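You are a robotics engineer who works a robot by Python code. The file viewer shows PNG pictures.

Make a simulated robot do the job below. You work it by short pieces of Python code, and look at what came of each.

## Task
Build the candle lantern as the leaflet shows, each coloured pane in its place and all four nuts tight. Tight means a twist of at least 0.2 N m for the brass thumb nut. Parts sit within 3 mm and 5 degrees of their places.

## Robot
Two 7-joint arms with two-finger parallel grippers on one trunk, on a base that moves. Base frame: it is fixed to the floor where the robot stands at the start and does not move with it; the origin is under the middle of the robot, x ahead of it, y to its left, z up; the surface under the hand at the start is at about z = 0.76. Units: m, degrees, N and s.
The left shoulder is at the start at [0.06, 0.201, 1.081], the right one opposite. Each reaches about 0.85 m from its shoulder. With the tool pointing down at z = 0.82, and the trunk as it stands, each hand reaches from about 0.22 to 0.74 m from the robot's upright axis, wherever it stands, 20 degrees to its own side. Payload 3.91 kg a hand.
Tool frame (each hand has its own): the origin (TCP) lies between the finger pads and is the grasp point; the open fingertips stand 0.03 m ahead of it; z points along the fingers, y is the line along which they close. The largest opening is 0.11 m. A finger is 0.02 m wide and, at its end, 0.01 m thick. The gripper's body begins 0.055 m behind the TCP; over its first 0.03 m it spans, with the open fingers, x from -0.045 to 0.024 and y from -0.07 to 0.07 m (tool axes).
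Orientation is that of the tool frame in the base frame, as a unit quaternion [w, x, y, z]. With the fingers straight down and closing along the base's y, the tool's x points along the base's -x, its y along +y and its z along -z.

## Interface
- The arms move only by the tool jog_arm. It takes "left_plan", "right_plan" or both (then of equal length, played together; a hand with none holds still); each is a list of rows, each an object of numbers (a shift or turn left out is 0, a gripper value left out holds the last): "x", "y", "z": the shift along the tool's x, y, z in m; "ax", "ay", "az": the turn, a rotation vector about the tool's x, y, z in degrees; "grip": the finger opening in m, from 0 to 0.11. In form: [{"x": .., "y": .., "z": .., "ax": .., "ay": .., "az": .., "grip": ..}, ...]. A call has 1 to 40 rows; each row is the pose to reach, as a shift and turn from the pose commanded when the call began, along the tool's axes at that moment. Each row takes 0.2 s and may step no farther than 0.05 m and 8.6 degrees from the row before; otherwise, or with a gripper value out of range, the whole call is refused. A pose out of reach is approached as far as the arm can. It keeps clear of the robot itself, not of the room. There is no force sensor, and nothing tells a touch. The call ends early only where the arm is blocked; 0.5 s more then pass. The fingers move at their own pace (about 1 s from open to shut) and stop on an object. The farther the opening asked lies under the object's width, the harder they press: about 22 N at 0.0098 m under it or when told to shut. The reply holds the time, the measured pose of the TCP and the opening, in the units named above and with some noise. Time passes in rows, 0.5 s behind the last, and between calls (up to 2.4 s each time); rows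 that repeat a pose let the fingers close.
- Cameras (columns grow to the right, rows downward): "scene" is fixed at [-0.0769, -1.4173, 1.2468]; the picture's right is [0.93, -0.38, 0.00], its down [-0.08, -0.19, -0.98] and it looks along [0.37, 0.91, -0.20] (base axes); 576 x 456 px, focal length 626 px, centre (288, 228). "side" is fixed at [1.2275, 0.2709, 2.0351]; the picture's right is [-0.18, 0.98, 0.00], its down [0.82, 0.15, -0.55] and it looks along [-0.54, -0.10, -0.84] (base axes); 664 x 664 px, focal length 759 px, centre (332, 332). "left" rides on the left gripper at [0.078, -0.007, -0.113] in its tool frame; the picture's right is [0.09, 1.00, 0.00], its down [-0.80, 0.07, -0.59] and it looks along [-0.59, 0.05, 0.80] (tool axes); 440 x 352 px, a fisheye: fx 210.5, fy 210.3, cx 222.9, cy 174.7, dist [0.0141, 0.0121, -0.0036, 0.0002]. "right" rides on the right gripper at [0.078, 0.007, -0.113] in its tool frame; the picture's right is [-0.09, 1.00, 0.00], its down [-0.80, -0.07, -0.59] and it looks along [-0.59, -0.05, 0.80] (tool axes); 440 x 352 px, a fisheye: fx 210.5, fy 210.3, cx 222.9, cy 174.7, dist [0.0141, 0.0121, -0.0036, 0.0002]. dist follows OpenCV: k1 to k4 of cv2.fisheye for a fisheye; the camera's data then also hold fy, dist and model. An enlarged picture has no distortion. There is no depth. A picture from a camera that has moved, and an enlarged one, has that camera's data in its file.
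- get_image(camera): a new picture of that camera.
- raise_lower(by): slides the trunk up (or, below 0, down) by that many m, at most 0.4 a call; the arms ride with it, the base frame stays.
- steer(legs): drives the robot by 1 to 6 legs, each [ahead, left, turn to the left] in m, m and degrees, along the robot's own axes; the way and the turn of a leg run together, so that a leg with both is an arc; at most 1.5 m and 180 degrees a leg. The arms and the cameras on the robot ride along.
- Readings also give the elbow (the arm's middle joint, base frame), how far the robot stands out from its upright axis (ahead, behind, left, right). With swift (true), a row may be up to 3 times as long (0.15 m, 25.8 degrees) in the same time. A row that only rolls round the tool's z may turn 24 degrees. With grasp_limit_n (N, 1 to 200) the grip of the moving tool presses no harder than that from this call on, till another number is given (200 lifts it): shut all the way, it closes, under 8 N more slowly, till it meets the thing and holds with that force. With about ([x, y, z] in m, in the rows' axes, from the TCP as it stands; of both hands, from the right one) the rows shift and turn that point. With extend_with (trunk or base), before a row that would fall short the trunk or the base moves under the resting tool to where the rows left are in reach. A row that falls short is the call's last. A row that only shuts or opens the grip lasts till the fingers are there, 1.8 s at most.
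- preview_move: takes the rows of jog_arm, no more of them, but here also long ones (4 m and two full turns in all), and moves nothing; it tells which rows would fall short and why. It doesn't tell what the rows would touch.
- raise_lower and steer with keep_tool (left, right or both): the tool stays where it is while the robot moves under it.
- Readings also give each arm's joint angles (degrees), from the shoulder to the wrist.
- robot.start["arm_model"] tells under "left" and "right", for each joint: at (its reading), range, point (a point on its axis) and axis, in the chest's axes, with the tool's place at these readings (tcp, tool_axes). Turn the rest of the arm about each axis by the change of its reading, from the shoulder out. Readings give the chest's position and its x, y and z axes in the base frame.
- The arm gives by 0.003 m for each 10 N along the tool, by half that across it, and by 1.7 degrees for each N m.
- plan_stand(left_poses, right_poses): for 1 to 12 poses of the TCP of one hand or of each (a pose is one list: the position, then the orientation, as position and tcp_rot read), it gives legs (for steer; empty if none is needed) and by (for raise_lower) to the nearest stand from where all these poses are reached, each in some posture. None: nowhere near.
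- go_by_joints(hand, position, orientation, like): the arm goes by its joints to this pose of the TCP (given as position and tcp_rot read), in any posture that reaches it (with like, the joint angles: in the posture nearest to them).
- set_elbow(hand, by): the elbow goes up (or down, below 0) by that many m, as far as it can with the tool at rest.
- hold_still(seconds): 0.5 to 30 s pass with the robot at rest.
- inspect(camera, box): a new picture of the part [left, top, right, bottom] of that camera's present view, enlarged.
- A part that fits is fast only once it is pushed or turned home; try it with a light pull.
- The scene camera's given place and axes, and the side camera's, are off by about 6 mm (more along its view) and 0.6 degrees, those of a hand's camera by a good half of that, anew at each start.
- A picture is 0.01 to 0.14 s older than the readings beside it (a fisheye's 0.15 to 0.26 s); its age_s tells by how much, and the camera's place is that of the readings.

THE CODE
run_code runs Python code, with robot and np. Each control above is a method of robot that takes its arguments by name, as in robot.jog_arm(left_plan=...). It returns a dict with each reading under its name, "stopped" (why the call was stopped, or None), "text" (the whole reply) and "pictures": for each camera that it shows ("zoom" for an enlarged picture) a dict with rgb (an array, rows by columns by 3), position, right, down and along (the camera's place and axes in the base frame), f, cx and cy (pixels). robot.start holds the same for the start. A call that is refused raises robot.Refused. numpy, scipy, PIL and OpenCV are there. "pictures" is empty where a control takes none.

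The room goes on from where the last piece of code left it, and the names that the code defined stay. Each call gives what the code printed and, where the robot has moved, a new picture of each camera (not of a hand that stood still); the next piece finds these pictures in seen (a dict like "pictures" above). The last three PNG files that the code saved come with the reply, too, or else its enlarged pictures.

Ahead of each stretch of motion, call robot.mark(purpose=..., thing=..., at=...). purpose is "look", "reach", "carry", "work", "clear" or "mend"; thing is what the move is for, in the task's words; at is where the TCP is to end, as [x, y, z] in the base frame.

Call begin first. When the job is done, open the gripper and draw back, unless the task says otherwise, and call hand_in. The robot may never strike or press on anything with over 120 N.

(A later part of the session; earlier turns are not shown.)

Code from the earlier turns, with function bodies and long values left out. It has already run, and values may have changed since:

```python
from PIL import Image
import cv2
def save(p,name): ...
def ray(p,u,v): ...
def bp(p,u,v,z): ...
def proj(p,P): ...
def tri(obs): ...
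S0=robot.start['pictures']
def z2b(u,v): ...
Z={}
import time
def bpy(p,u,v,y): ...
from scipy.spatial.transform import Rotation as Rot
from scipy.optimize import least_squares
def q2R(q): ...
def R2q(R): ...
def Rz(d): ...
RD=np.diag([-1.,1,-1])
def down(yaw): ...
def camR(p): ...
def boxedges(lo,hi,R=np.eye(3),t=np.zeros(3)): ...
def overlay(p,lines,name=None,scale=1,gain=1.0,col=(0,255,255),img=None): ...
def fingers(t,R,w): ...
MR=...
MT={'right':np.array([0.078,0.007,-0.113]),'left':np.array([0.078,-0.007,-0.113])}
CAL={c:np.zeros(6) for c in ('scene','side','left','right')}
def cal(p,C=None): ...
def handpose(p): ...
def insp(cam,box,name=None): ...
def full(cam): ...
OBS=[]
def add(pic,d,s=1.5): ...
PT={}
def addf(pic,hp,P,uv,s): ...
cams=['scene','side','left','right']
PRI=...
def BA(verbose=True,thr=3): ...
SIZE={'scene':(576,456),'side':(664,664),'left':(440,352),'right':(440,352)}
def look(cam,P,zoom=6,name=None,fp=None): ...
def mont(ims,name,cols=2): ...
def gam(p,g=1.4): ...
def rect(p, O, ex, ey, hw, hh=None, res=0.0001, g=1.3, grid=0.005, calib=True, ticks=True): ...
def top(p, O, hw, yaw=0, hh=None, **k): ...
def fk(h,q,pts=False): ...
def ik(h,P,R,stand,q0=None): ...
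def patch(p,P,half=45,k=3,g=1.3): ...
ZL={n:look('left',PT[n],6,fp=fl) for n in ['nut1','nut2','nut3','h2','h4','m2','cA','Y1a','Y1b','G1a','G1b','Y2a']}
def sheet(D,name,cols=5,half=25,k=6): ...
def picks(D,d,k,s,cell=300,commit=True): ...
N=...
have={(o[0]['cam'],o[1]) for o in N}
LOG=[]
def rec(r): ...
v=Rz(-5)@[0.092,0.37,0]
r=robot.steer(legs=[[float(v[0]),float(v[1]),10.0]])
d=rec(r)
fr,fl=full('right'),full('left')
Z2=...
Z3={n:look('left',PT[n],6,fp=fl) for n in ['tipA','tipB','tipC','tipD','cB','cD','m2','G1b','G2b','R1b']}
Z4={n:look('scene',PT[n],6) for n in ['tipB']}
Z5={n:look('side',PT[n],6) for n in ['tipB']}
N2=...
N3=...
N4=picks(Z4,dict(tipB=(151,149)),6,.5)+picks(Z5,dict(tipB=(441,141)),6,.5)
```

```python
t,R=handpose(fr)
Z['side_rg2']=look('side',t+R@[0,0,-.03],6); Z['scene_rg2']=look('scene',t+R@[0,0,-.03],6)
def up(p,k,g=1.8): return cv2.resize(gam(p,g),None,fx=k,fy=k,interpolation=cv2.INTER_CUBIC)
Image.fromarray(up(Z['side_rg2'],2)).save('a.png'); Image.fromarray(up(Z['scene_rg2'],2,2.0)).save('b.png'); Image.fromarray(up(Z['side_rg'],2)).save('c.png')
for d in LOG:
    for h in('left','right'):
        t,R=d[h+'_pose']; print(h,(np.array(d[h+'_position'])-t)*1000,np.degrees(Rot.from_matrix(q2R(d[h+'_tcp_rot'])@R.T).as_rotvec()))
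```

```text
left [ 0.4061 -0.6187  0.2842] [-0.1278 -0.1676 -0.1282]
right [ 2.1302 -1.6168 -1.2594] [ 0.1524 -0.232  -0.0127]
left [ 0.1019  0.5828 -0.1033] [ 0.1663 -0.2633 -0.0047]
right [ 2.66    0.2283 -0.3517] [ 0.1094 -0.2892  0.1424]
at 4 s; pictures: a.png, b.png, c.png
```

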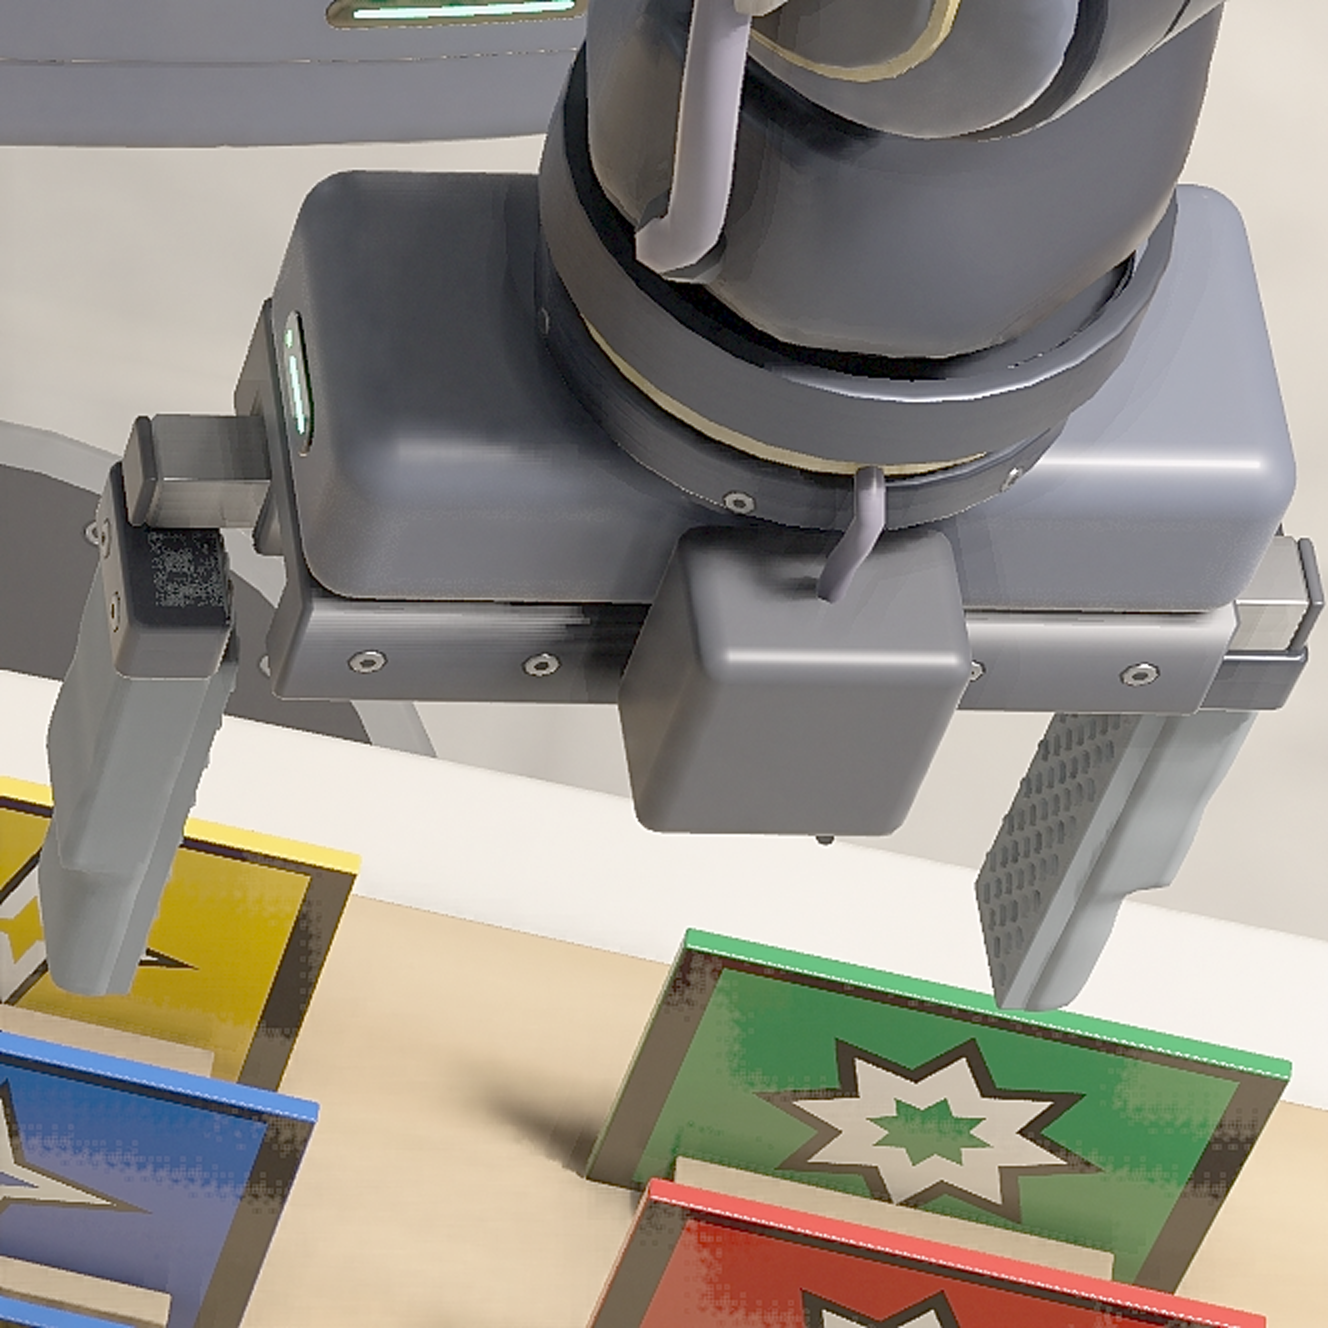

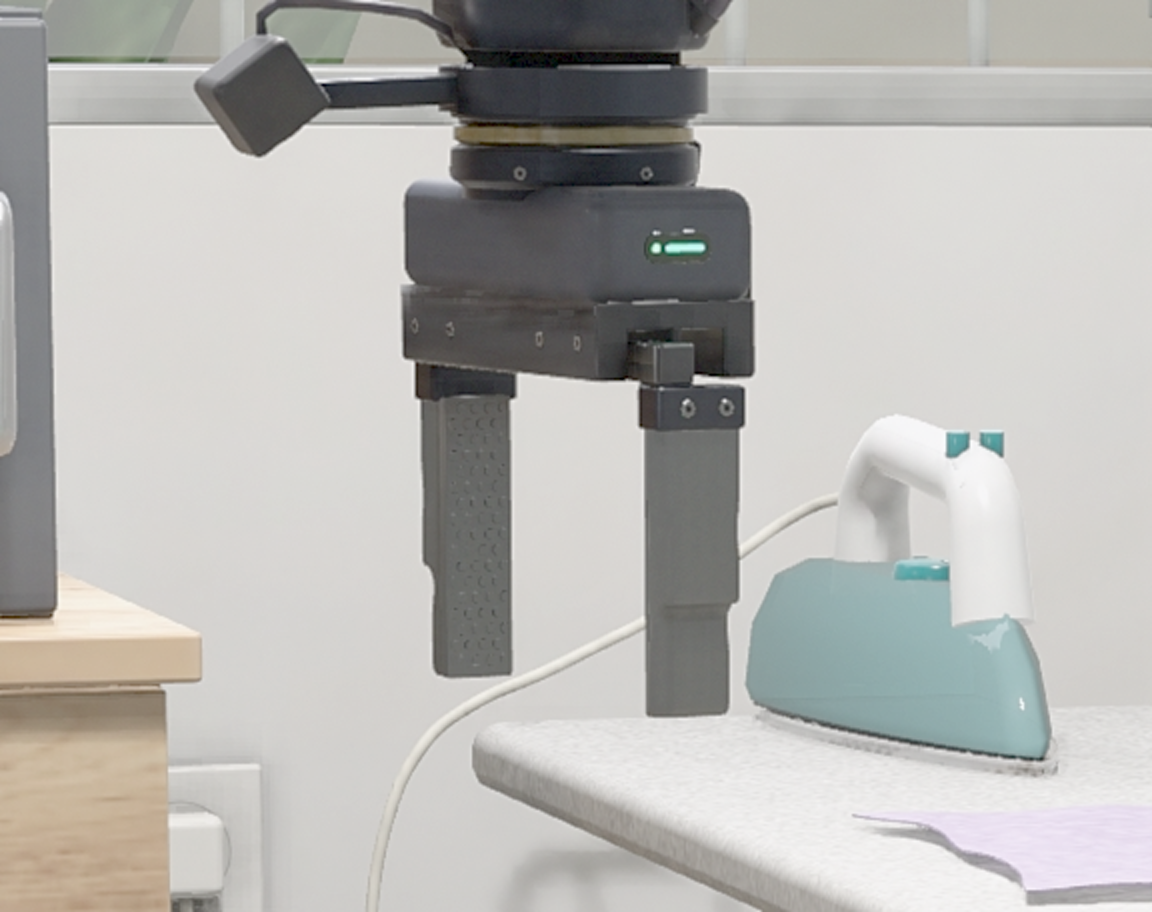

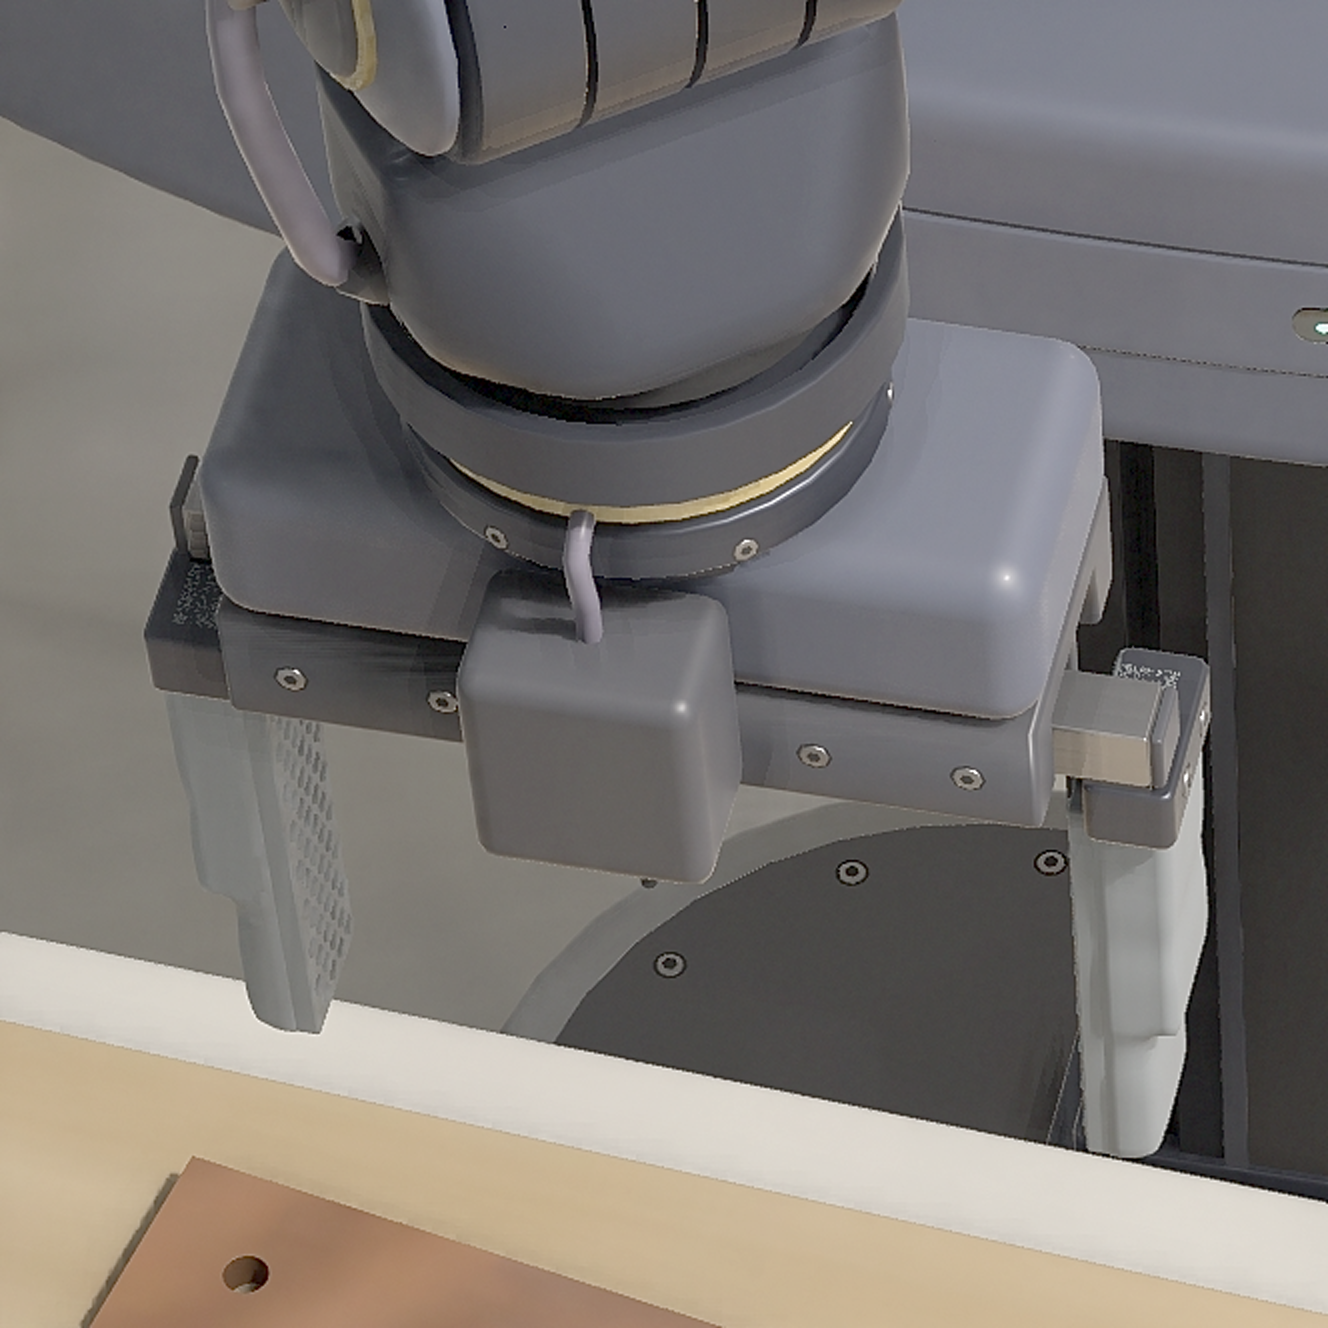

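```python
HS={}
ims=[]
for h,uvs in (('right',[(103,228),(147,228),(280,221),(331,215)]),('left',[(106,199),(155,204),(287,213),(332,213)])):
    for i,(u,v) in enumerate(uvs):
        p=insp(h,[u-36,v-36,u+37,v+37]); HS[h,i]=p; ims.append(gam(p,1.6)[110:330,110:330])
mont([cv2.resize(i,None,fx=1.5,fy=1.5,interpolation=cv2.INTER_CUBIC) for i in ims],'a.png',4)
```

```text
at 4 s; pictures: a.png
```

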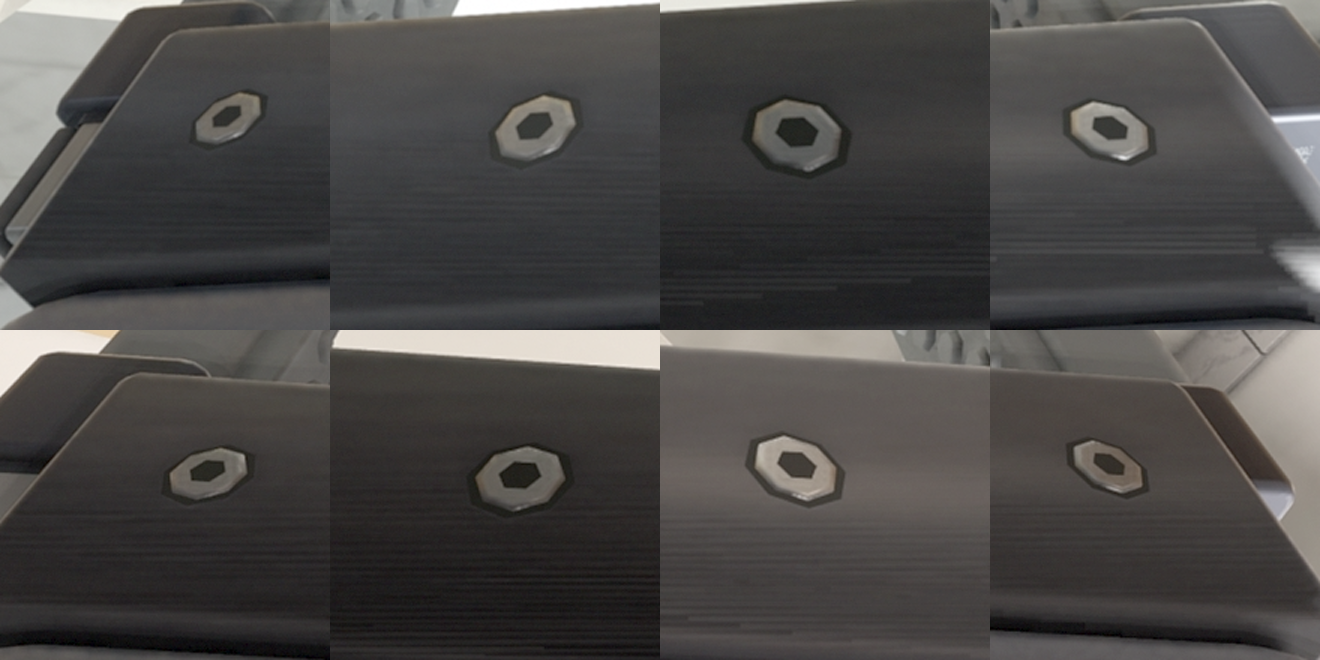

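```python
VIEW={}
def vid(p): return (p['cam'],)+tuple(np.round(np.r_[p['position'],p['along'],p['right']],4))
def rv(v): return cv2.Rodrigues(np.array(v,float))[0]
def truehand(p,V=None):
    t,R=handpose(p); e=(VIEW if V is None else V).get(vid(p))
    return (t,R) if e is None else (t+e[:3],rv(e[3:])@R)
def mount(h,C=None):
    c=(C or CAL)[h]; return MT[h]+MR[h]@c[:3],MR[h]@rv(c[3:])
def setpose(p,t,R):
    q=dict(p); q['position']=t; q['right'],q['down'],q['along']=R.T; return q
def cal(p,C=None,V=None):
    if p.get('done'): return p
    if p['cam'] in MT:
        t,R=truehand(p,V); mt,mR=mount(p['cam'],C); return setpose(p,t+R@mt,R@mR)
    c=(C or CAL)[p['cam']]; R=camR(p); return setpose(p,np.array(p['position'])+R@c[:3],R@rv(c[3:]))
def intool(p,C=None):
    q=setpose(p,*mount(p['cam'],C)); q['done']=True; return q
GP=np.array([0.0235,0.049,0.0265,-0.0635,0.0055,0.073,-0.046])
def gpt(n,g=None):
    if not isinstance(n,str): return np.array(n,float)
    a,ya,yb,zs,kx,ky,zk=GP if g is None else g
    if n[0] in 'st': return np.array([-a if n[0]=='s' else a,[-ya,-yb,yb,ya][int(n[1])-1],zs])
    return np.array([kx if n=='k1' else -kx,-ky,zk])
GOB=[] # (pic, hand pic or None, point, u, v, sigma)
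def addg(pic,hp,d,k=1,s=.5):
    for n,(u,v) in d.items(): GOB.append((pic,hp,n,(u+.5)/k,(v+.5)/k,s if isinstance(n,str) else 2.))
addg(Z['side_rg'],S0['right'],{'s1':(291,679),'s2':(443,702),'s3':(814,756),'s4':(967,778),(-.009,-.055,.03):(321,1034),(-.009,.055,.03):(1088,1150)},2)
addg(Z['side_rg2'],fr,{'s1':(366,661),'s2':(541,664),'s4':(1139,674),'k1':(106,538),'k2':(116,611),(-.009,-.055,.03):(127,992),(-.009,.055,.03):(1000,1008)},2)
addg(Z['side_lg'],S0['left'],{'s1':(170,359),'s2':(246,371),'s3':(429,397),'s4':(505,408),(-.009,-.055,.03):(79,524),(-.009,.055,.03):(458,581)},1,.8)
addg(Z['scene_rg'],S0['right'],{'k1':(691,549),'k2':(732,547),'t1':(593,482),'t2':(565,475),'t3':(502,458),'t4':(476,452),(0,-.063,.03):(701,846),(0,.055,.03):(548,783)},2)
addg(Z['scene_rg'],S0['left'],{'k1':(63,406),'k2':(97,405),(0,-.063,.03):(79,645)},2)
addg(Z['scene_rg2'],fr,{'k1':(688,408),'k2':(726,407),'t1':(577,343),'t2':(539,339),'t3':(451,329),'t4':(415,326),(0,-.063,.03):(692,715),(0,.055,.03):(478,676)},2)
for h,L in (('right',[(227,117),(535,126),(796,132),(1109,127)]),('left',[(207,471),(519,475),(796,464),(1109,465)])):
    for i,(x,y) in enumerate(L): GOB.append((HS[h,i],None,'t%d'%(i+1),110+(x%330+.5)/1.5,110+(y%330+.5)/1.5,1.))
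for k,sg,uv in (('r_f1',-1,(319,93)),('r_f2',1,(78,96)),('l_f1',-1,(320,86)),('l_f2',1,(99,86))): GOB.append((Z[k],None,(.009,sg*.055,.03),*uv,4.))
VS=np.r_[[.001]*3,[np.radians(.15)]*3]
def BA(verbose=True,thr=3):
    names=sorted({o[1] for o in OBS if sum(q[1]==o[1] for q in OBS)>1}); idx={n:i for i,n in enumerate(names)}
    for n in names:
        if n not in PT: PT[n]=tri([(cal(o[0]),o[2],o[3]) for o in OBS if o[1]==n])[0]
    vs=list(dict.fromkeys([vid(o[0]) for o in OBS if o[0]['cam'] in MT]+[vid(o[1]) for o in GOB if o[1] is not None]))
    rep={}; G={}
    for p,n,u,v,s in OBS:
        if n not in idx: continue
        k=vid(p); rep[k]=p; G.setdefault(k,[]).append((idx[n],(u-p['cx'])/p['f'],(v-p['cy'])/p['f'],s/p['f']))
    G={k:np.array(g) for k,g in G.items()}; nv=len(vs); o1=24+7; o2=o1+6*nv
    def res(x):
        C={c:x[6*i:6*i+6] for i,c in enumerate(cams)}; g=x[24:o1]; V={k:x[o1+6*i:o1+6*i+6] for i,k in enumerate(vs)}; P=x[o2:].reshape(-1,3); r=[]
        for k,a in G.items():
            q=cal(rep[k],C,V); c=(P[a[:,0].astype(int)]-q['position'])@np.c_[q['right'],q['down'],q['along']]
            r.append(((c[:,:2]/c[:,2:]-a[:,1:3])/a[:,3:]).ravel())
        cache={}
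        for p,hp,n,u,v,s in GOB:
            if hp is None: r.append((proj(intool(p,C),gpt(n,g))[0]-[u,v])/s)
            else:
                key=(id(p),id(hp))
                if key not in cache: cache[key]=(cal(p,C,V),truehand(hp,V))
                q,(t,R)=cache[key]; r.append((proj(q,t+R@gpt(n,g))[0]-[u,v])/s)
        for c in cams: r.append(C[c]/PRI[c])
        for k in vs: r.append(V[k]/VS)
        zs=lambda pre:[P[idx[n],2] for n in names if pre(n)]
        for pre,s in ((lambda n:n[:3]=='tip',1e-4),(lambda n:n[:3]=='nut',1e-4),(lambda n:n in('h1','h2','h3','h4'),1e-4),(lambda n:n in('p1','p2','p3','p4'),1e-4),(lambda n:n in('cA','cB','cC','cD'),2e-4),(lambda n:n[0] in 'YGRB' and n[-1] in'ab',3e-4)):
            z=np.array(zs(pre)); r.append((z-z.mean())/s)
        return np.concatenate(r)
    x0=np.r_[np.concatenate([CAL[c] for c in cams]),GP,np.concatenate([VIEW.get(k,np.zeros(6)) for k in vs]),np.concatenate([PT[n] for n in names])]
    s=least_squares(res,x0,loss='soft_l1',f_scale=2,x_scale=1e-3,max_nfev=15)
    for i,c in enumerate(cams): CAL[c]=s.x[6*i:6*i+6].copy()
    GP[:]=s.x[24:o1]
    for i,k in enumerate(vs): VIEW[k]=s.x[o1+6*i:o1+6*i+6].copy()
    for n in names: PT[n]=s.x[o2+3*idx[n]:o2+3+3*idx[n]].copy()
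    if verbose:
        print('rms',np.sqrt(np.mean(s.fun**2)),'GP',GP)
        for c in cams: print(c,CAL[c][:3]*1000,np.degrees(CAL[c][3:]))
        for k in vs: print('view',k[0],np.array(k[1:4]),np.round(VIEW[k][:3]*1000,2),np.round(np.degrees(VIEW[k][3:]),3))
        for p,n,u,v,sg in OBS:
            if n in idx:
                e=proj(cal(p),PT[n])[0]-[u,v]
                if np.hypot(*e)>thr*sg: print('out',p['cam'],n,e)
        for p,hp,n,u,v,sg in GOB:
            e=(proj(intool(p),gpt(n)) if hp is None else proj(cal(p),truehand(hp)[0]+truehand(hp)[1]@gpt(n)))[0]-[u,v]
            if np.hypot(*e)>1.5*sg: print('g',p['cam'],n,np.round(e,1))
t0=time.time(); BA(); print(time.time()-t0)
for n in ['tipA','tipB','tipC','tipD','cA','cB','cC','cD','ctr','h1','h2','h3','h4','p1','p2','p3','p4','cup','candle','m1','m2','m3']: print(n,PT[n])
```

```text
rms 0.5710435843590875 GP [ 0.0229  0.0457  0.0251 -0.0636  0.0055  0.0712 -0.0485]
scene [-5.9712 -0.383  -0.3215] [ 0.32    0.4356 -0.4514]
side [ 1.3245 -5.7503 16.7418] [ 0.1062  0.0734 -0.3314]
left [ 2.3229  2.5061 -3.358 ] [ 0.3042 -0.0521 -0.0576]
right [ 1.7146 -3.318  -2.1636] [0.2608 0.1059 0.0928]
view right [0.3636 0.0206 1.1584] [ 0.55  0.72 -0.25] [-0.048  0.103  0.037]
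view left [0.3139 0.4327 1.1625] [-1.21  0.18  0.21] [ 0.091 -0.046  0.065]
view right [0.4481 0.4499 1.1924] [0.96 0.18 0.25] [ 0.085 -0.145  0.114]
view left [0.33   0.85   1.1976] [ 0.25 -1.4  -0.18] [-0.041  0.022 -0.009]
out right tipA [2.121  0.3957]
g side s1 [0.9 0.1]
g side (-0.009, 0.055, 0.03) [-3.7 -1.5]
g side (-0.009, 0.055, 0.03) [-2.4 -2.1]
g scene t4 [ 0.7 -0. ]
20.456698179244995
tipA [0.5709 0.3871 0.9656]
tipB [0.5797 0.4962 0.9657]
tipC [0.6799 0.3783 0.9656]
tipD [0.6887 0.4876 0.9656]
cA [0.5388 0.3599 0.7934]
cB [0.5524 0.5287 0.7935]
cC [0.7074 0.3463 0.7935]
cD [0.721  0.5151 0.7934]
ctr [0.6296 0.4374 0.7936]
h1 [ 0.3265 -0.1131  0.7787]
h2 [ 0.3471 -0.0055  0.7787]
h3 [ 0.434  -0.1337  0.7787]
h4 [ 0.4546 -0.0262  0.7787]
p1 [ 0.6192 -0.2211  0.9281]
p2 [ 0.6248 -0.1517  0.9281]
p3 [ 0.6306 -0.0823  0.9281]
p4 [ 0.6361 -0.0129  0.928 ]
cup [0.6508 0.2688 0.7938]
candle [ 0.4914 -0.2005  0.8455]
m1 [ 0.2688 -0.2416  0.7704]
m2 [0.3412 0.6503 0.77  ]
m3 [ 0.6843 -0.2757  0.7704]
at 4 s; pictures: none, as the robot has not moved
```

```python
tips=np.array([PT['tip'+c] for c in 'ABCD']); BC=tips.mean(0); BC[2]=0.7935
e=(tips[2]+tips[3]-tips[0]-tips[1])/2; e2=(tips[1]+tips[3]-tips[0]-tips[2])/2
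YB=(np.degrees(np.arctan2(e[1],e[0]))+np.degrees(np.arctan2(-e2[0],e2[1])))/2
print(BC,YB,np.linalg.norm(e),np.linalg.norm(e2))
Z['side_b5']=look('side',BC+[0,0,0.0],5)
Image.fromarray(top(Z['side_b5'],BC,.09,YB,res=0.000125,grid=.01,g=1.0)).save('a.png')
RB=Rz(YB)
G1c=(PT['G1a']+PT['G1b'])/2; G2c=(PT['G2a']+PT['G2b'])/2; Y2c=(PT['Y2a']+PT['Y2b'])/2
Z['side_G2']=look('side',G2c,6); Z['side_Y2']=look('side',Y2c,6)
mont([rect(Z['side_G2'],G2c+RB@[.002,0,-.035],RB[:,1],[0,0,-1],.055,.045,res=.000125),top(Z['side_G2'],G2c,.055,YB,.015,res=.000125)],'b.png',1)
Z['scene_G']=look('scene',Y2c-[0.04,0,0.03],6)
mont([rect(Z['scene_G'],PT['Y2a']-[0,0,.035],RB[:,0],[0,0,-1],.025,.045,res=.000125),rect(Z['scene_cup'],PT['cup']-[0,0,.01],[.93,-.37,0],[0,0,-1],.025,.045,res=.000125),rect(Z['scene_cup'],PT['nut4'],[.94,-.35,0],[0,0,-1],.025,.045,res=.000125),rect(Z['scene_posts'],PT['candle']-[0,0,.04],[.9,-.42,0],[0,0,-1],.025,.045,res=.000125)],'c.png',4)
for n in ['Y1','B1','B2','Y2','G1','R1','R2','G2']:
    a,b=PT[n+'a'],PT[n+'b']; print(n,(a+b)/2,np.linalg.norm(a-b),np.degrees(np.arctan2(a[0]-b[0],b[1]-a[1])))
print(PT['nut4'])
```

```text
[0.6298 0.4373 0.7935] -4.574196899452851 0.10933554779014065 0.10959202212909284
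Y1 [0.3669 0.4188 0.8398] 0.09320864436588733 -4.573407794170219
B1 [0.4146 0.4149 0.8399] 0.09229700647387087 -4.624681094452665
B2 [0.462  0.4109 0.8399] 0.09234357250614235 -4.3743290632936755
Y2 [0.5099 0.4073 0.8399] 0.09320492587854555 -4.623231418547306
G1 [0.3787 0.5628 0.84  ] 0.09313355420903366 -4.570990891327574
R1 [0.4265 0.559  0.8398] 0.09249786982618508 -4.354204894366786
R2 [0.4742 0.5547 0.8399] 0.0919482853143026 -4.432652389668299
G2 [0.5215 0.5512 0.8399] 0.09320877064969034 -4.639129094439456
[0.5701 0.2916 0.7846]
at 4 s; pictures: a.png, b.png, c.png
```

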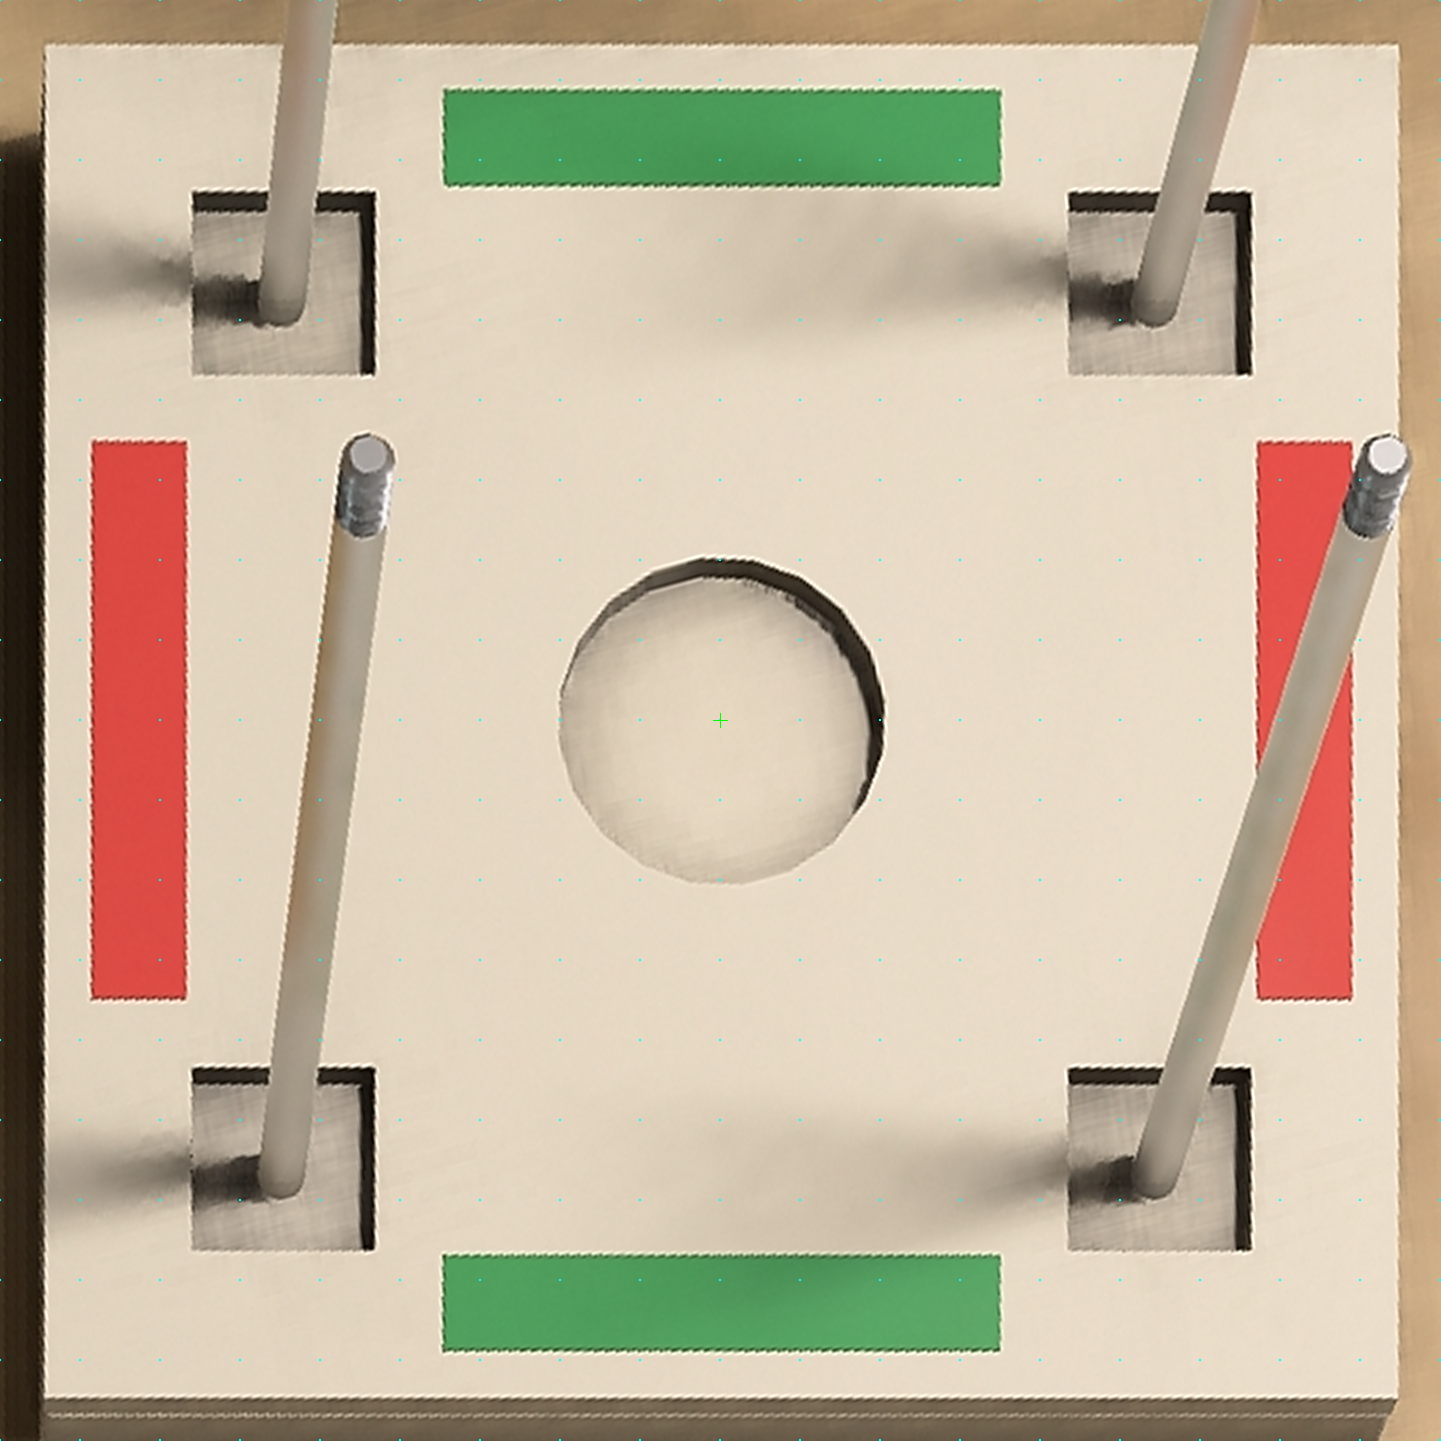

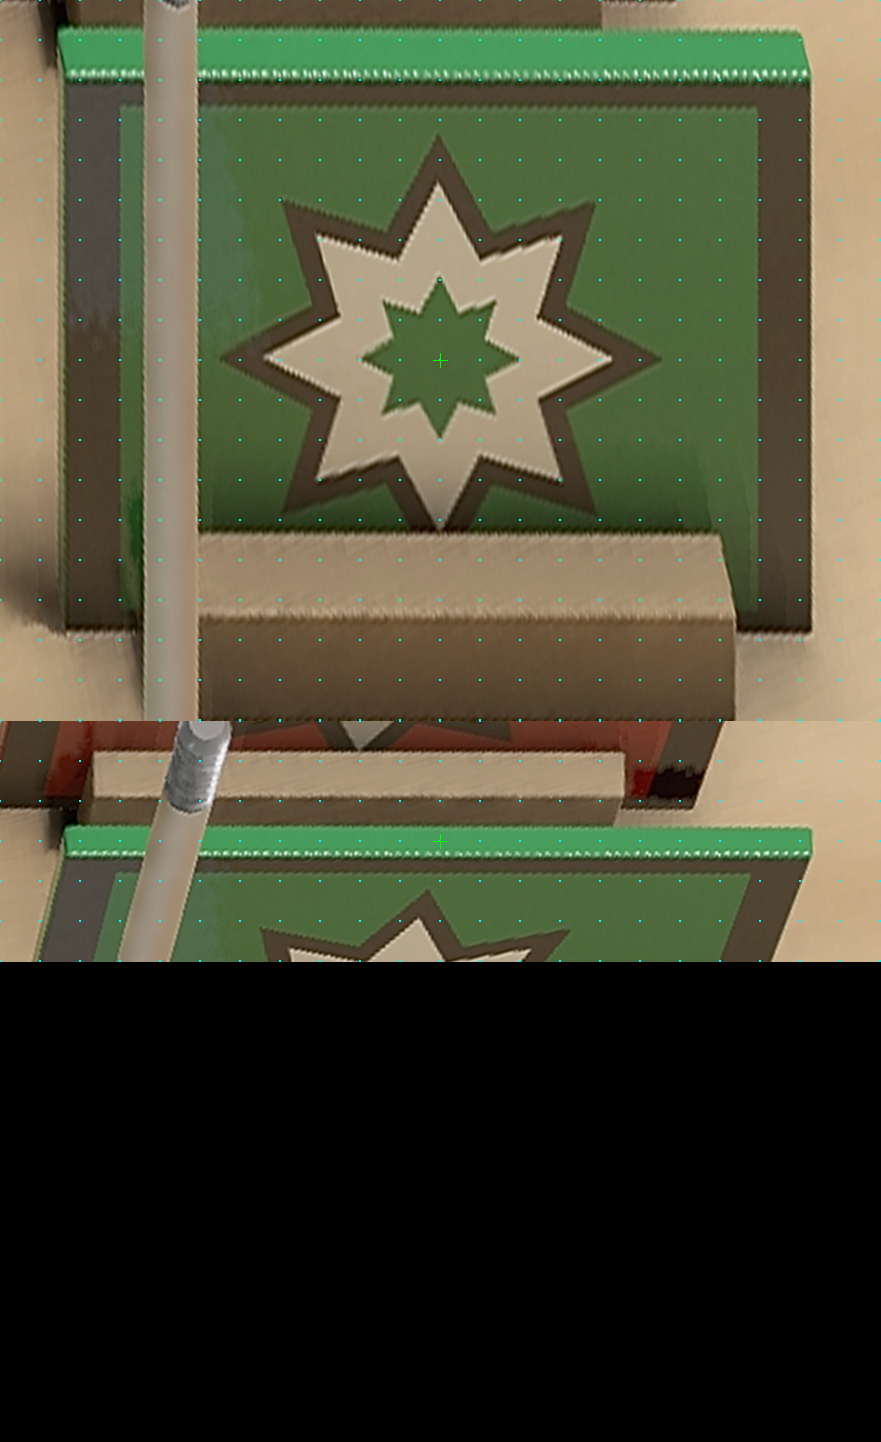

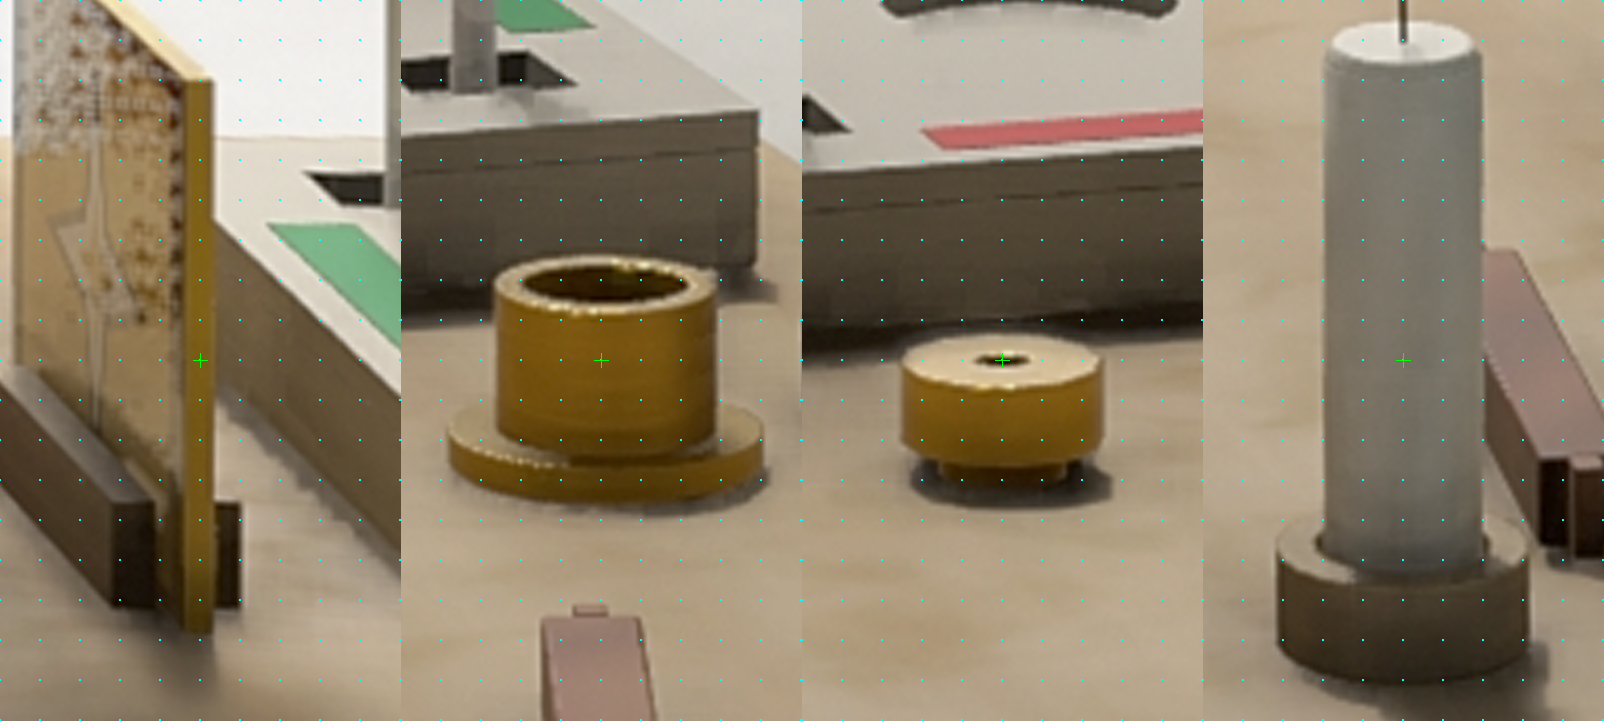

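```python
ZM=0.7705
class Model:
    def __init__(s): s.P=[];s.T=[];s.box=[];s.cyl=[];s.sil=[]
    def seg(s,a,b,step=.003,m=.0007):
        a,b=np.array(a,float),np.array(b,float);L=np.linalg.norm(b-a);t=(b-a)/L
        n=max(int(L/step),1)
        for u in m+(np.arange(n)+.5)/n*(L-2*m): s.P.append(a+t*u);s.T.append(t)
    def poly(s,pts,z,step=.003):
        for a,b in zip(pts,pts[1:]+pts[:1]): s.seg([*a,z],[*b,z],step)
    def rect(s,cx,cy,hx,hy,z,step=.003): s.poly([(cx-hx,cy-hy),(cx+hx,cy-hy),(cx+hx,cy+hy),(cx-hx,cy+hy)],z,step)
    def circ(s,cx,cy,r,z,n=32):
        for a in np.arange(n)*2*np.pi/n: s.P.append(np.array([cx+r*np.cos(a),cy+r*np.sin(a),z]));s.T.append(np.array([-np.sin(a),np.cos(a),0]))
    def solid(s,lo,hi,edges=False,step=.003):
        s.box.append((np.array(lo,float),np.array(hi,float)))
        if edges:
            for a,b in boxedges(lo,hi): s.seg(a,b,step)
    def cylinder(s,cx,cy,r,z0,z1,sil=True,step=.003):
        s.cyl.append((cx,cy,r,z0,z1))
        if sil: s.sil.append((cx,cy,r,z0+.0015,z1-.0015,step))
    def pts(s,c):
        P=list(s.P);T=list(s.T)
        for cx,cy,r,z0,z1,step in s.sil:
            d=c[:2]-[cx,cy];D=np.linalg.norm(d)
            if D<=r*1.2: continue
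            a0=np.arctan2(d[1],d[0]);da=np.arccos(r/D)
            for a in(a0+da,a0-da):
                for z in np.linspace(z0,z1,max(int((z1-z0)/step),2)): P.append(np.array([cx+r*np.cos(a),cy+r*np.sin(a),z]));T.append(np.array([0,0,1.]))
        return np.array(P).reshape(-1,3),np.array(T).reshape(-1,3)
    def blocks(s,c,X,e):
        d=X-c; d=np.where(np.abs(d)<1e-12,1e-12,d); hit=np.zeros(len(X),bool)
        for lo,hi in s.box:
            t1=(lo+e-c)/d;t2=(hi-e-c)/d
            tn=np.minimum(t1,t2).max(1);tf=np.maximum(t1,t2).min(1); hit|=(tn<tf)&(tn<1)&(tf>0)
        for cx,cy,r,z0,z1 in s.cyl:
            o=c[:2]-[cx,cy];A=(d[:,:2]**2).sum(1);B=d[:,:2]@o;Cc=o@o-(r-e)**2;D=B*B-A*Cc;sq=np.sqrt(np.maximum(D,0))
            ta=(z0+e-c[2])/d[:,2];tb=(z1-e-c[2])/d[:,2]
            tn=np.maximum((-B-sq)/A,np.minimum(ta,tb));tf=np.minimum((-B+sq)/A,np.maximum(ta,tb)); hit|=(D>0)&(tn<tf)&(tn<1)&(tf>0)
        return hit
A_=.05475
def m_base():
    m=Model(); m.solid([-.0846,-.0846,-.023],[.0846,.0846,0]); m.rect(0,0,.0846,.0846,0,.005)
    for sx in(-1,1):
        m.rect(sx*.07285,0,.00595,.03485,0); m.rect(0,sx*.07285,.03485,.00595,0)
        for sy in(-1,1):
            m.rect(sx*A_,sy*A_,.01145,.01145,0); m.cylinder(sx*A_,sy*A_,.003,0,.1595,True,.004); m.cylinder(sx*A_,sy*A_,.00285,.1595,.1715,True,.002); m.circ(sx*A_,sy*A_,.0021,.1721,8)
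    m.circ(0,0,.0203,0); return m
PH=.1576
def m_post():
    m=Model(); h=.01095;g=.0025;d=h-.004
    out=[]
    for k in range(4):
        R=Rz(90*k)[:2,:2]
        out+=[tuple(R@p) for p in [(h,-h),(h,-g),(d,-g),(d,g),(h,g)]]
        for p in [(h,-h),(h,-g),(h,g)]: m.seg([*(R@p),0],[*(R@p),PH],.005)
        a,b=R@[g,g],R@[h,h]; m.solid([*np.minimum(a,b),0],[*np.maximum(a,b),PH])
    m.solid([-d,-d,0],[d,d,PH]); m.poly(out,PH,.002); m.poly(out,0,.002); m.circ(0,0,.0035,PH,12); return m
WH,WW,WT=.0693,.0933,.0039
def m_pane():
    m=Model(); m.solid([-WT/2,-WW/2,0],[WT/2,WW/2,WH],True); return m
def m_rail():
    m=Model(); m.solid([-.0052,-.0423,0],[.0052,.0423,.012],True)
    for s in(-1,1):
        lo,hi=sorted([s*.0423,s*.04665]); m.solid([-.00195,lo,0],[.00195,hi,.012])
        for z in(0,.012):
            m.seg([-.00195,s*.04665,z],[.00195,s*.04665,z],.0012)
            for x in(-.00195,.00195): m.seg([x,s*.0423,z],[x,s*.04665,z],.0012)
        for x in(-.00195,.00195): m.seg([x,s*.04665,0],[x,s*.04665,.012],.002)
    return m
def m_cup():
    m=Model(); m.cylinder(0,0,.0196,0,.0044); m.cylinder(0,0,.0136,.0044,.0228,True,.002); m.circ(0,0,.0196,0,40);m.circ(0,0,.0196,.0044,40);m.circ(0,0,.0135,.0228);m.circ(0,0,.0104,.0228); return m
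def m_candle():
    m=Model(); m.cylinder(0,0,.0098,0,.075); m.circ(0,0,.0097,0.0005,24); m.circ(0,0,.0094,.0745,24); return m
def m_nut():
    m=Model(); m.cylinder(0,0,.0126,.004,.014,True,.002); m.cylinder(0,0,.0078,0,.004,False); m.circ(0,0,.0125,.014);m.circ(0,0,.0125,.004); m.circ(0,0,.0033,.014,12); return m
def m_grip(w):
    m=Model()
    for s in(-1,1):
        lo,hi=sorted([s*w/2,s*(w/2+.009)]); m.solid([-.0095,lo,.01],[.0095,hi,.03])
        lo,hi=sorted([s*w/2,s*(w/2+.016)]); m.solid([-.0115,lo,-.055],[.0115,hi,.011])
    m.solid([-.023,-.056,-.075],[.023,.056,-.054]); m.solid([-.025,-.058,-.104],[.025,.058,-.075]); m.solid([-.045,-.018,-.10],[-.02,.018,-.054])
    m.cylinder(0,0,.036,-.15,-.10,False); m.cylinder(0,0,.055,-.26,-.15,False)
    for n in('s1','s2','s3','s4'):
        c=gpt(n)
        for a in np.arange(8)*np.pi/4: m.P.append(c+.00195*np.array([0,np.cos(a),np.sin(a)])-[.0003,0,0]); m.T.append(np.array([0,-np.sin(a),np.cos(a)]))
    return m
SCN={}
def put(n,m,t,yaw=0,parent=None): SCN[n]=dict(m=m,t=np.array(t,float),R=Rz(yaw),parent=parent)
put('base',m_base(),BC,YB)
for i in range(1,5):
    put('post%d'%i,m_post(),[*PT['p%d'%i][:2],ZM],YB); put('nut%d'%i,m_nut(),[*PT['nut%d'%i][:2],ZM])
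for n in ['Y1','B1','B2','Y2','G1','R1','R2','G2']: put(n,m_pane(),[*((PT[n+'a']+PT[n+'b'])/2)[:2],ZM],YB)
put('cup',m_cup(),[*PT['cup'][:2],ZM]); put('candle',m_candle(),[*PT['candle'][:2],ZM])
def railfrom(p,a,b):
    A,B=bp(cal(p),*a,ZM+.012),bp(cal(p),*b,ZM+.012); print(np.linalg.norm(A-B)); return [*((A+B)/2)[:2],ZM],np.degrees(np.arctan2(A[0]-B[0],B[1]-A[1]))
put('rail1',m_rail(),*railfrom(Z['side_cup'],(128,490),(450,482))); put('rail2',m_rail(),*railfrom(Z['side_r2'],(262,238),(519,382)))
put('rail3',m_rail(),*railfrom(Z['side_posts'],(180,479),(402,494))); put('rail4',m_rail(),*railfrom(Z['side_posts'],(288,186),(468,267)))
for h,p in(('right',fr),('left',fl)):
    t,R=truehand(p); SCN[h]=dict(m=m_grip(.11),t=t,R=R,parent=None)
def wpose(n,D={}):
    o=SCN[n]; t,R=o['t'],o['R']
    if n in D: t=t+D[n][:3]; R=rv(D[n][3:])@R
    if o['parent']:
        tp,Rp=wpose(o['parent'],D); return tp+Rp@t,Rp@R
    return t,R
def campose(p,D={}):
    if p['cam'] in MT:
        t,R=wpose(p['cam'],D); mt,mR=mount(p['cam']); return t+R@mt,R@mR
    c=CAL[p['cam']]; R=camR(p); return np.array(p['position'])+R@c[:3],R@rv(c[3:])
def now(p):
    q=setpose(p,*campose(p)); q['done']=True; return q
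def pin(p,ct,cR,X):
    c=(X-ct)@cR; return c[:,:2]/c[:,2:]*p['f']+[p['cx'],p['cy']],c[:,2]
def visible(p,n,margin=.001):
    ct,cR=campose(p); t,R=wpose(n); P,T=SCN[n]['m'].pts(R.T@(ct-t))
    if not len(P): return P,T
    X=P@R.T+t; uv,z=pin(p,ct,cR,X); H,W=p['rgb'].shape[:2]
    ok=(z>.02)&(uv[:,0]>6)&(uv[:,0]<W-6)&(uv[:,1]>6)&(uv[:,1]<H-6); P,T,X=P[ok],T[ok],X[ok]; ok=np.ones(len(P),bool)
    for k in SCN:
        if not ok.any(): break
        tk,Rk=wpose(k); cl=Rk.T@(ct-tk); Xl=(X-tk)@Rk
        if k==n: ok&=~SCN[k]['m'].blocks(cl,Xl,.00008)
        else:
            dd=(cl-Xl); Xs=Xl+dd/np.linalg.norm(dd,axis=1,keepdims=True)*.004
            ok&=~SCN[k]['m'].blocks(cl,Xs,-margin)&~SCN[k]['m'].blocks(cl,Xl,.0003)
    return P[ok],T[ok]
def feat(p):
    if 'F' not in p: p['F']=cv2.GaussianBlur(np.sqrt(p['rgb'].astype(np.float32)/255),(0,0),0.8)
    return p['F']
def match(p,n,smm):
    P,T=visible(p,n)
    if not len(P): return None
    ct,cR=campose(p); t,R=wpose(n); X=P@R.T+t; uv,z=pin(p,ct,cR,X); tg=pin(p,ct,cR,X+1e-4*T@R.T)[0]-uv
    tg/=np.linalg.norm(tg,axis=1,keepdims=True)+1e-12; nr=np.c_[-tg[:,1],tg[:,0]]
    pxmm=p['f']/np.median(z)*1e-3; s=max(smm*pxmm,1.5); o=np.arange(-np.ceil(s)-1.5,np.ceil(s)+1.51,.5); acc=0
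    for a in(-1.5,0,1.5):
        q=(uv[:,None]+o[None,:,None]*nr[:,None]+a*tg[:,None]-.5).astype(np.float32); acc=acc+cv2.remap(feat(p),q[...,0],q[...,1],cv2.INTER_LINEAR,borderMode=cv2.BORDER_REPLICATE)/3
    g=np.linalg.norm(acc[:,2:]-acc[:,:-2],axis=2); o=o[1:-1]
    pk=np.zeros_like(g,bool); pk[:,1:-1]=(g[:,1:-1]>=g[:,:-2])&(g[:,1:-1]>g[:,2:])
    sc=np.where(pk,np.sqrt(g)*np.exp(-.5*(o/s)**2*1.5),0); i=np.clip(sc.argmax(1),1,len(o)-2); r=np.arange(len(i))
    a,b,c=g[r,i-1],g[r,i],g[r,i+1]; off=o[i]+.25*(a-c)/np.minimum(a-2*b+c,-1e-9)
    ok=(sc.max(1)>0)&(b>.015); w=np.clip(b/.06,0,1)
    return P[ok],nr[ok],(uv+off[:,None]*nr)[ok],w[ok],pxmm
def fit(pics,free,use,search=(2,1,.5,.4),quiet=False):
    # free: name -> six sigmas (mm, deg), 0 = fixed
    keys=list(free); sig=np.concatenate([np.array(free[k],float)*([1e-3]*3+[np.pi/180]*3) for k in keys]); act=sig>0; tot=np.zeros(len(sig))
    for smm in search:
        M=[(p,n,m) for p in pics for n in use for m in [match(p,n,smm)] if m is not None and len(m[0])]
        def parts(x):
            v=np.zeros(len(sig)); v[act]=x*sig[act]; D={k:v[6*i:6*i+6] for i,k in enumerate(keys)}; out=[]
            for p,n,(P,nr,q,w,pxmm) in M:
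                t,R=wpose(n,D); out.append(((pin(p,*campose(p,D),P@R.T+t)[0]-q)*nr).sum(1))
            return out,v
        def res(x):
            out,v=parts(x); r=[]
            for e,(p,n,m) in zip(out,M):
                s=np.hypot(.4,max(.08,smm*.15)*m[4]); e=e/s
                r.append(np.sign(e)*np.sqrt(np.log1p(e*e))*m[3]*.5)
            return np.concatenate(r+[(tot+v)[act]/sig[act]])
        s=least_squares(res,np.zeros(act.sum()),diff_step=None,max_nfev=20); out,v=parts(s.x); tot+=v
        for i,k in enumerate(keys): SCN[k]['t']=SCN[k]['t']+v[6*i:6*i+3]; SCN[k]['R']=rv(v[6*i+3:6*i+6])@SCN[k]['R']
    if not quiet:
        sd=np.zeros(len(sig)); sd[act]=np.sqrt(np.diag(np.linalg.pinv(s.jac.T@s.jac)))*sig[act]; u=np.array([1e3]*3+[180/np.pi]*3)
        for i,k in enumerate(keys): print(' fit',k,np.round(tot[6*i:6*i+6]*u,2),'sd',np.round(sd[6*i:6*i+6]*u,2))
        print('  ',' '.join('%s/%s:%d,%.2f'%(p['cam'],n,len(e),np.median(np.abs(e))/m[4]) for e,(p,n,m) in zip(out,M)))
def show(p,use,k=1,g=1.4,crop=None):
    im=np.ascontiguousarray(up(p,k,g))
    for j,n in enumerate(use):
        P,T=visible(p,n,0)
        if not len(P): continue
        t,R=wpose(n); uv=pin(p,*campose(p),P@R.T+t)[0]*k-.5
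        for u in uv: cv2.circle(im,tuple(np.round(u*16).astype(int)),12,[(0,255,255),(255,0,255),(0,255,0),(255,255,0)][j%4],-1,cv2.LINE_AA,4)
    return im
def lk(cam,P,zoom=6):
    if cam in MT:
        fp=dict(S0[cam]); u,v=proj(now(fp),P)[0]
    else: u,v=proj(cal(S0[cam]),P)[0]
    W,H=SIZE[cam]; w=W/zoom; h=(H if cam in('scene','side') else W)/zoom; h=min(h,H)
    l=np.clip(u-w/2,0,W-w); t=np.clip(v-h/2,0,H-h)
    return insp(cam,[l,t,l+w,t+h])
def eul(R): return np.round(Rot.from_matrix(R).as_euler('xyz',degrees=True),2)
fixed=[lk('side',BC+[0,0,.04],4.5),lk('scene',BC+[0,0,.08],6)]
fit(fixed,{'base':[1,1,1,0,0,.3]},['base']); print(SCN['base']['t'],eul(SCN['base']['R']))
pr=[lk('right',BC+[0,0,.03],3.3)]
fit(pr,{'right':[1,1,1,.2,.2,.2]},['base'])
mont([show(fixed[0],['base']),show(fixed[1],['base']),show(pr[0],['base'],1.5)],'a.png',3)
```

```text
0.09355222999277717
0.09318855101343614
0.0947341473424749
0.09401837001997011
 fit base [ 0.06  0.1  -0.08  0.    0.   -0.02] sd [0.02 0.02 0.03 0.   0.   0.02]
   side/base:822,0.05 scene/base:790,0.16
[0.6299 0.4374 0.7934] [ 0.   0.  -4.6]
 fit right [ 0.08  0.58 -0.8  -0.15  0.02 -0.03] sd [0.2  0.13 0.24 0.03 0.05 0.03]
   right/base:777,0.18
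at 4 s; pictures: a.png
```

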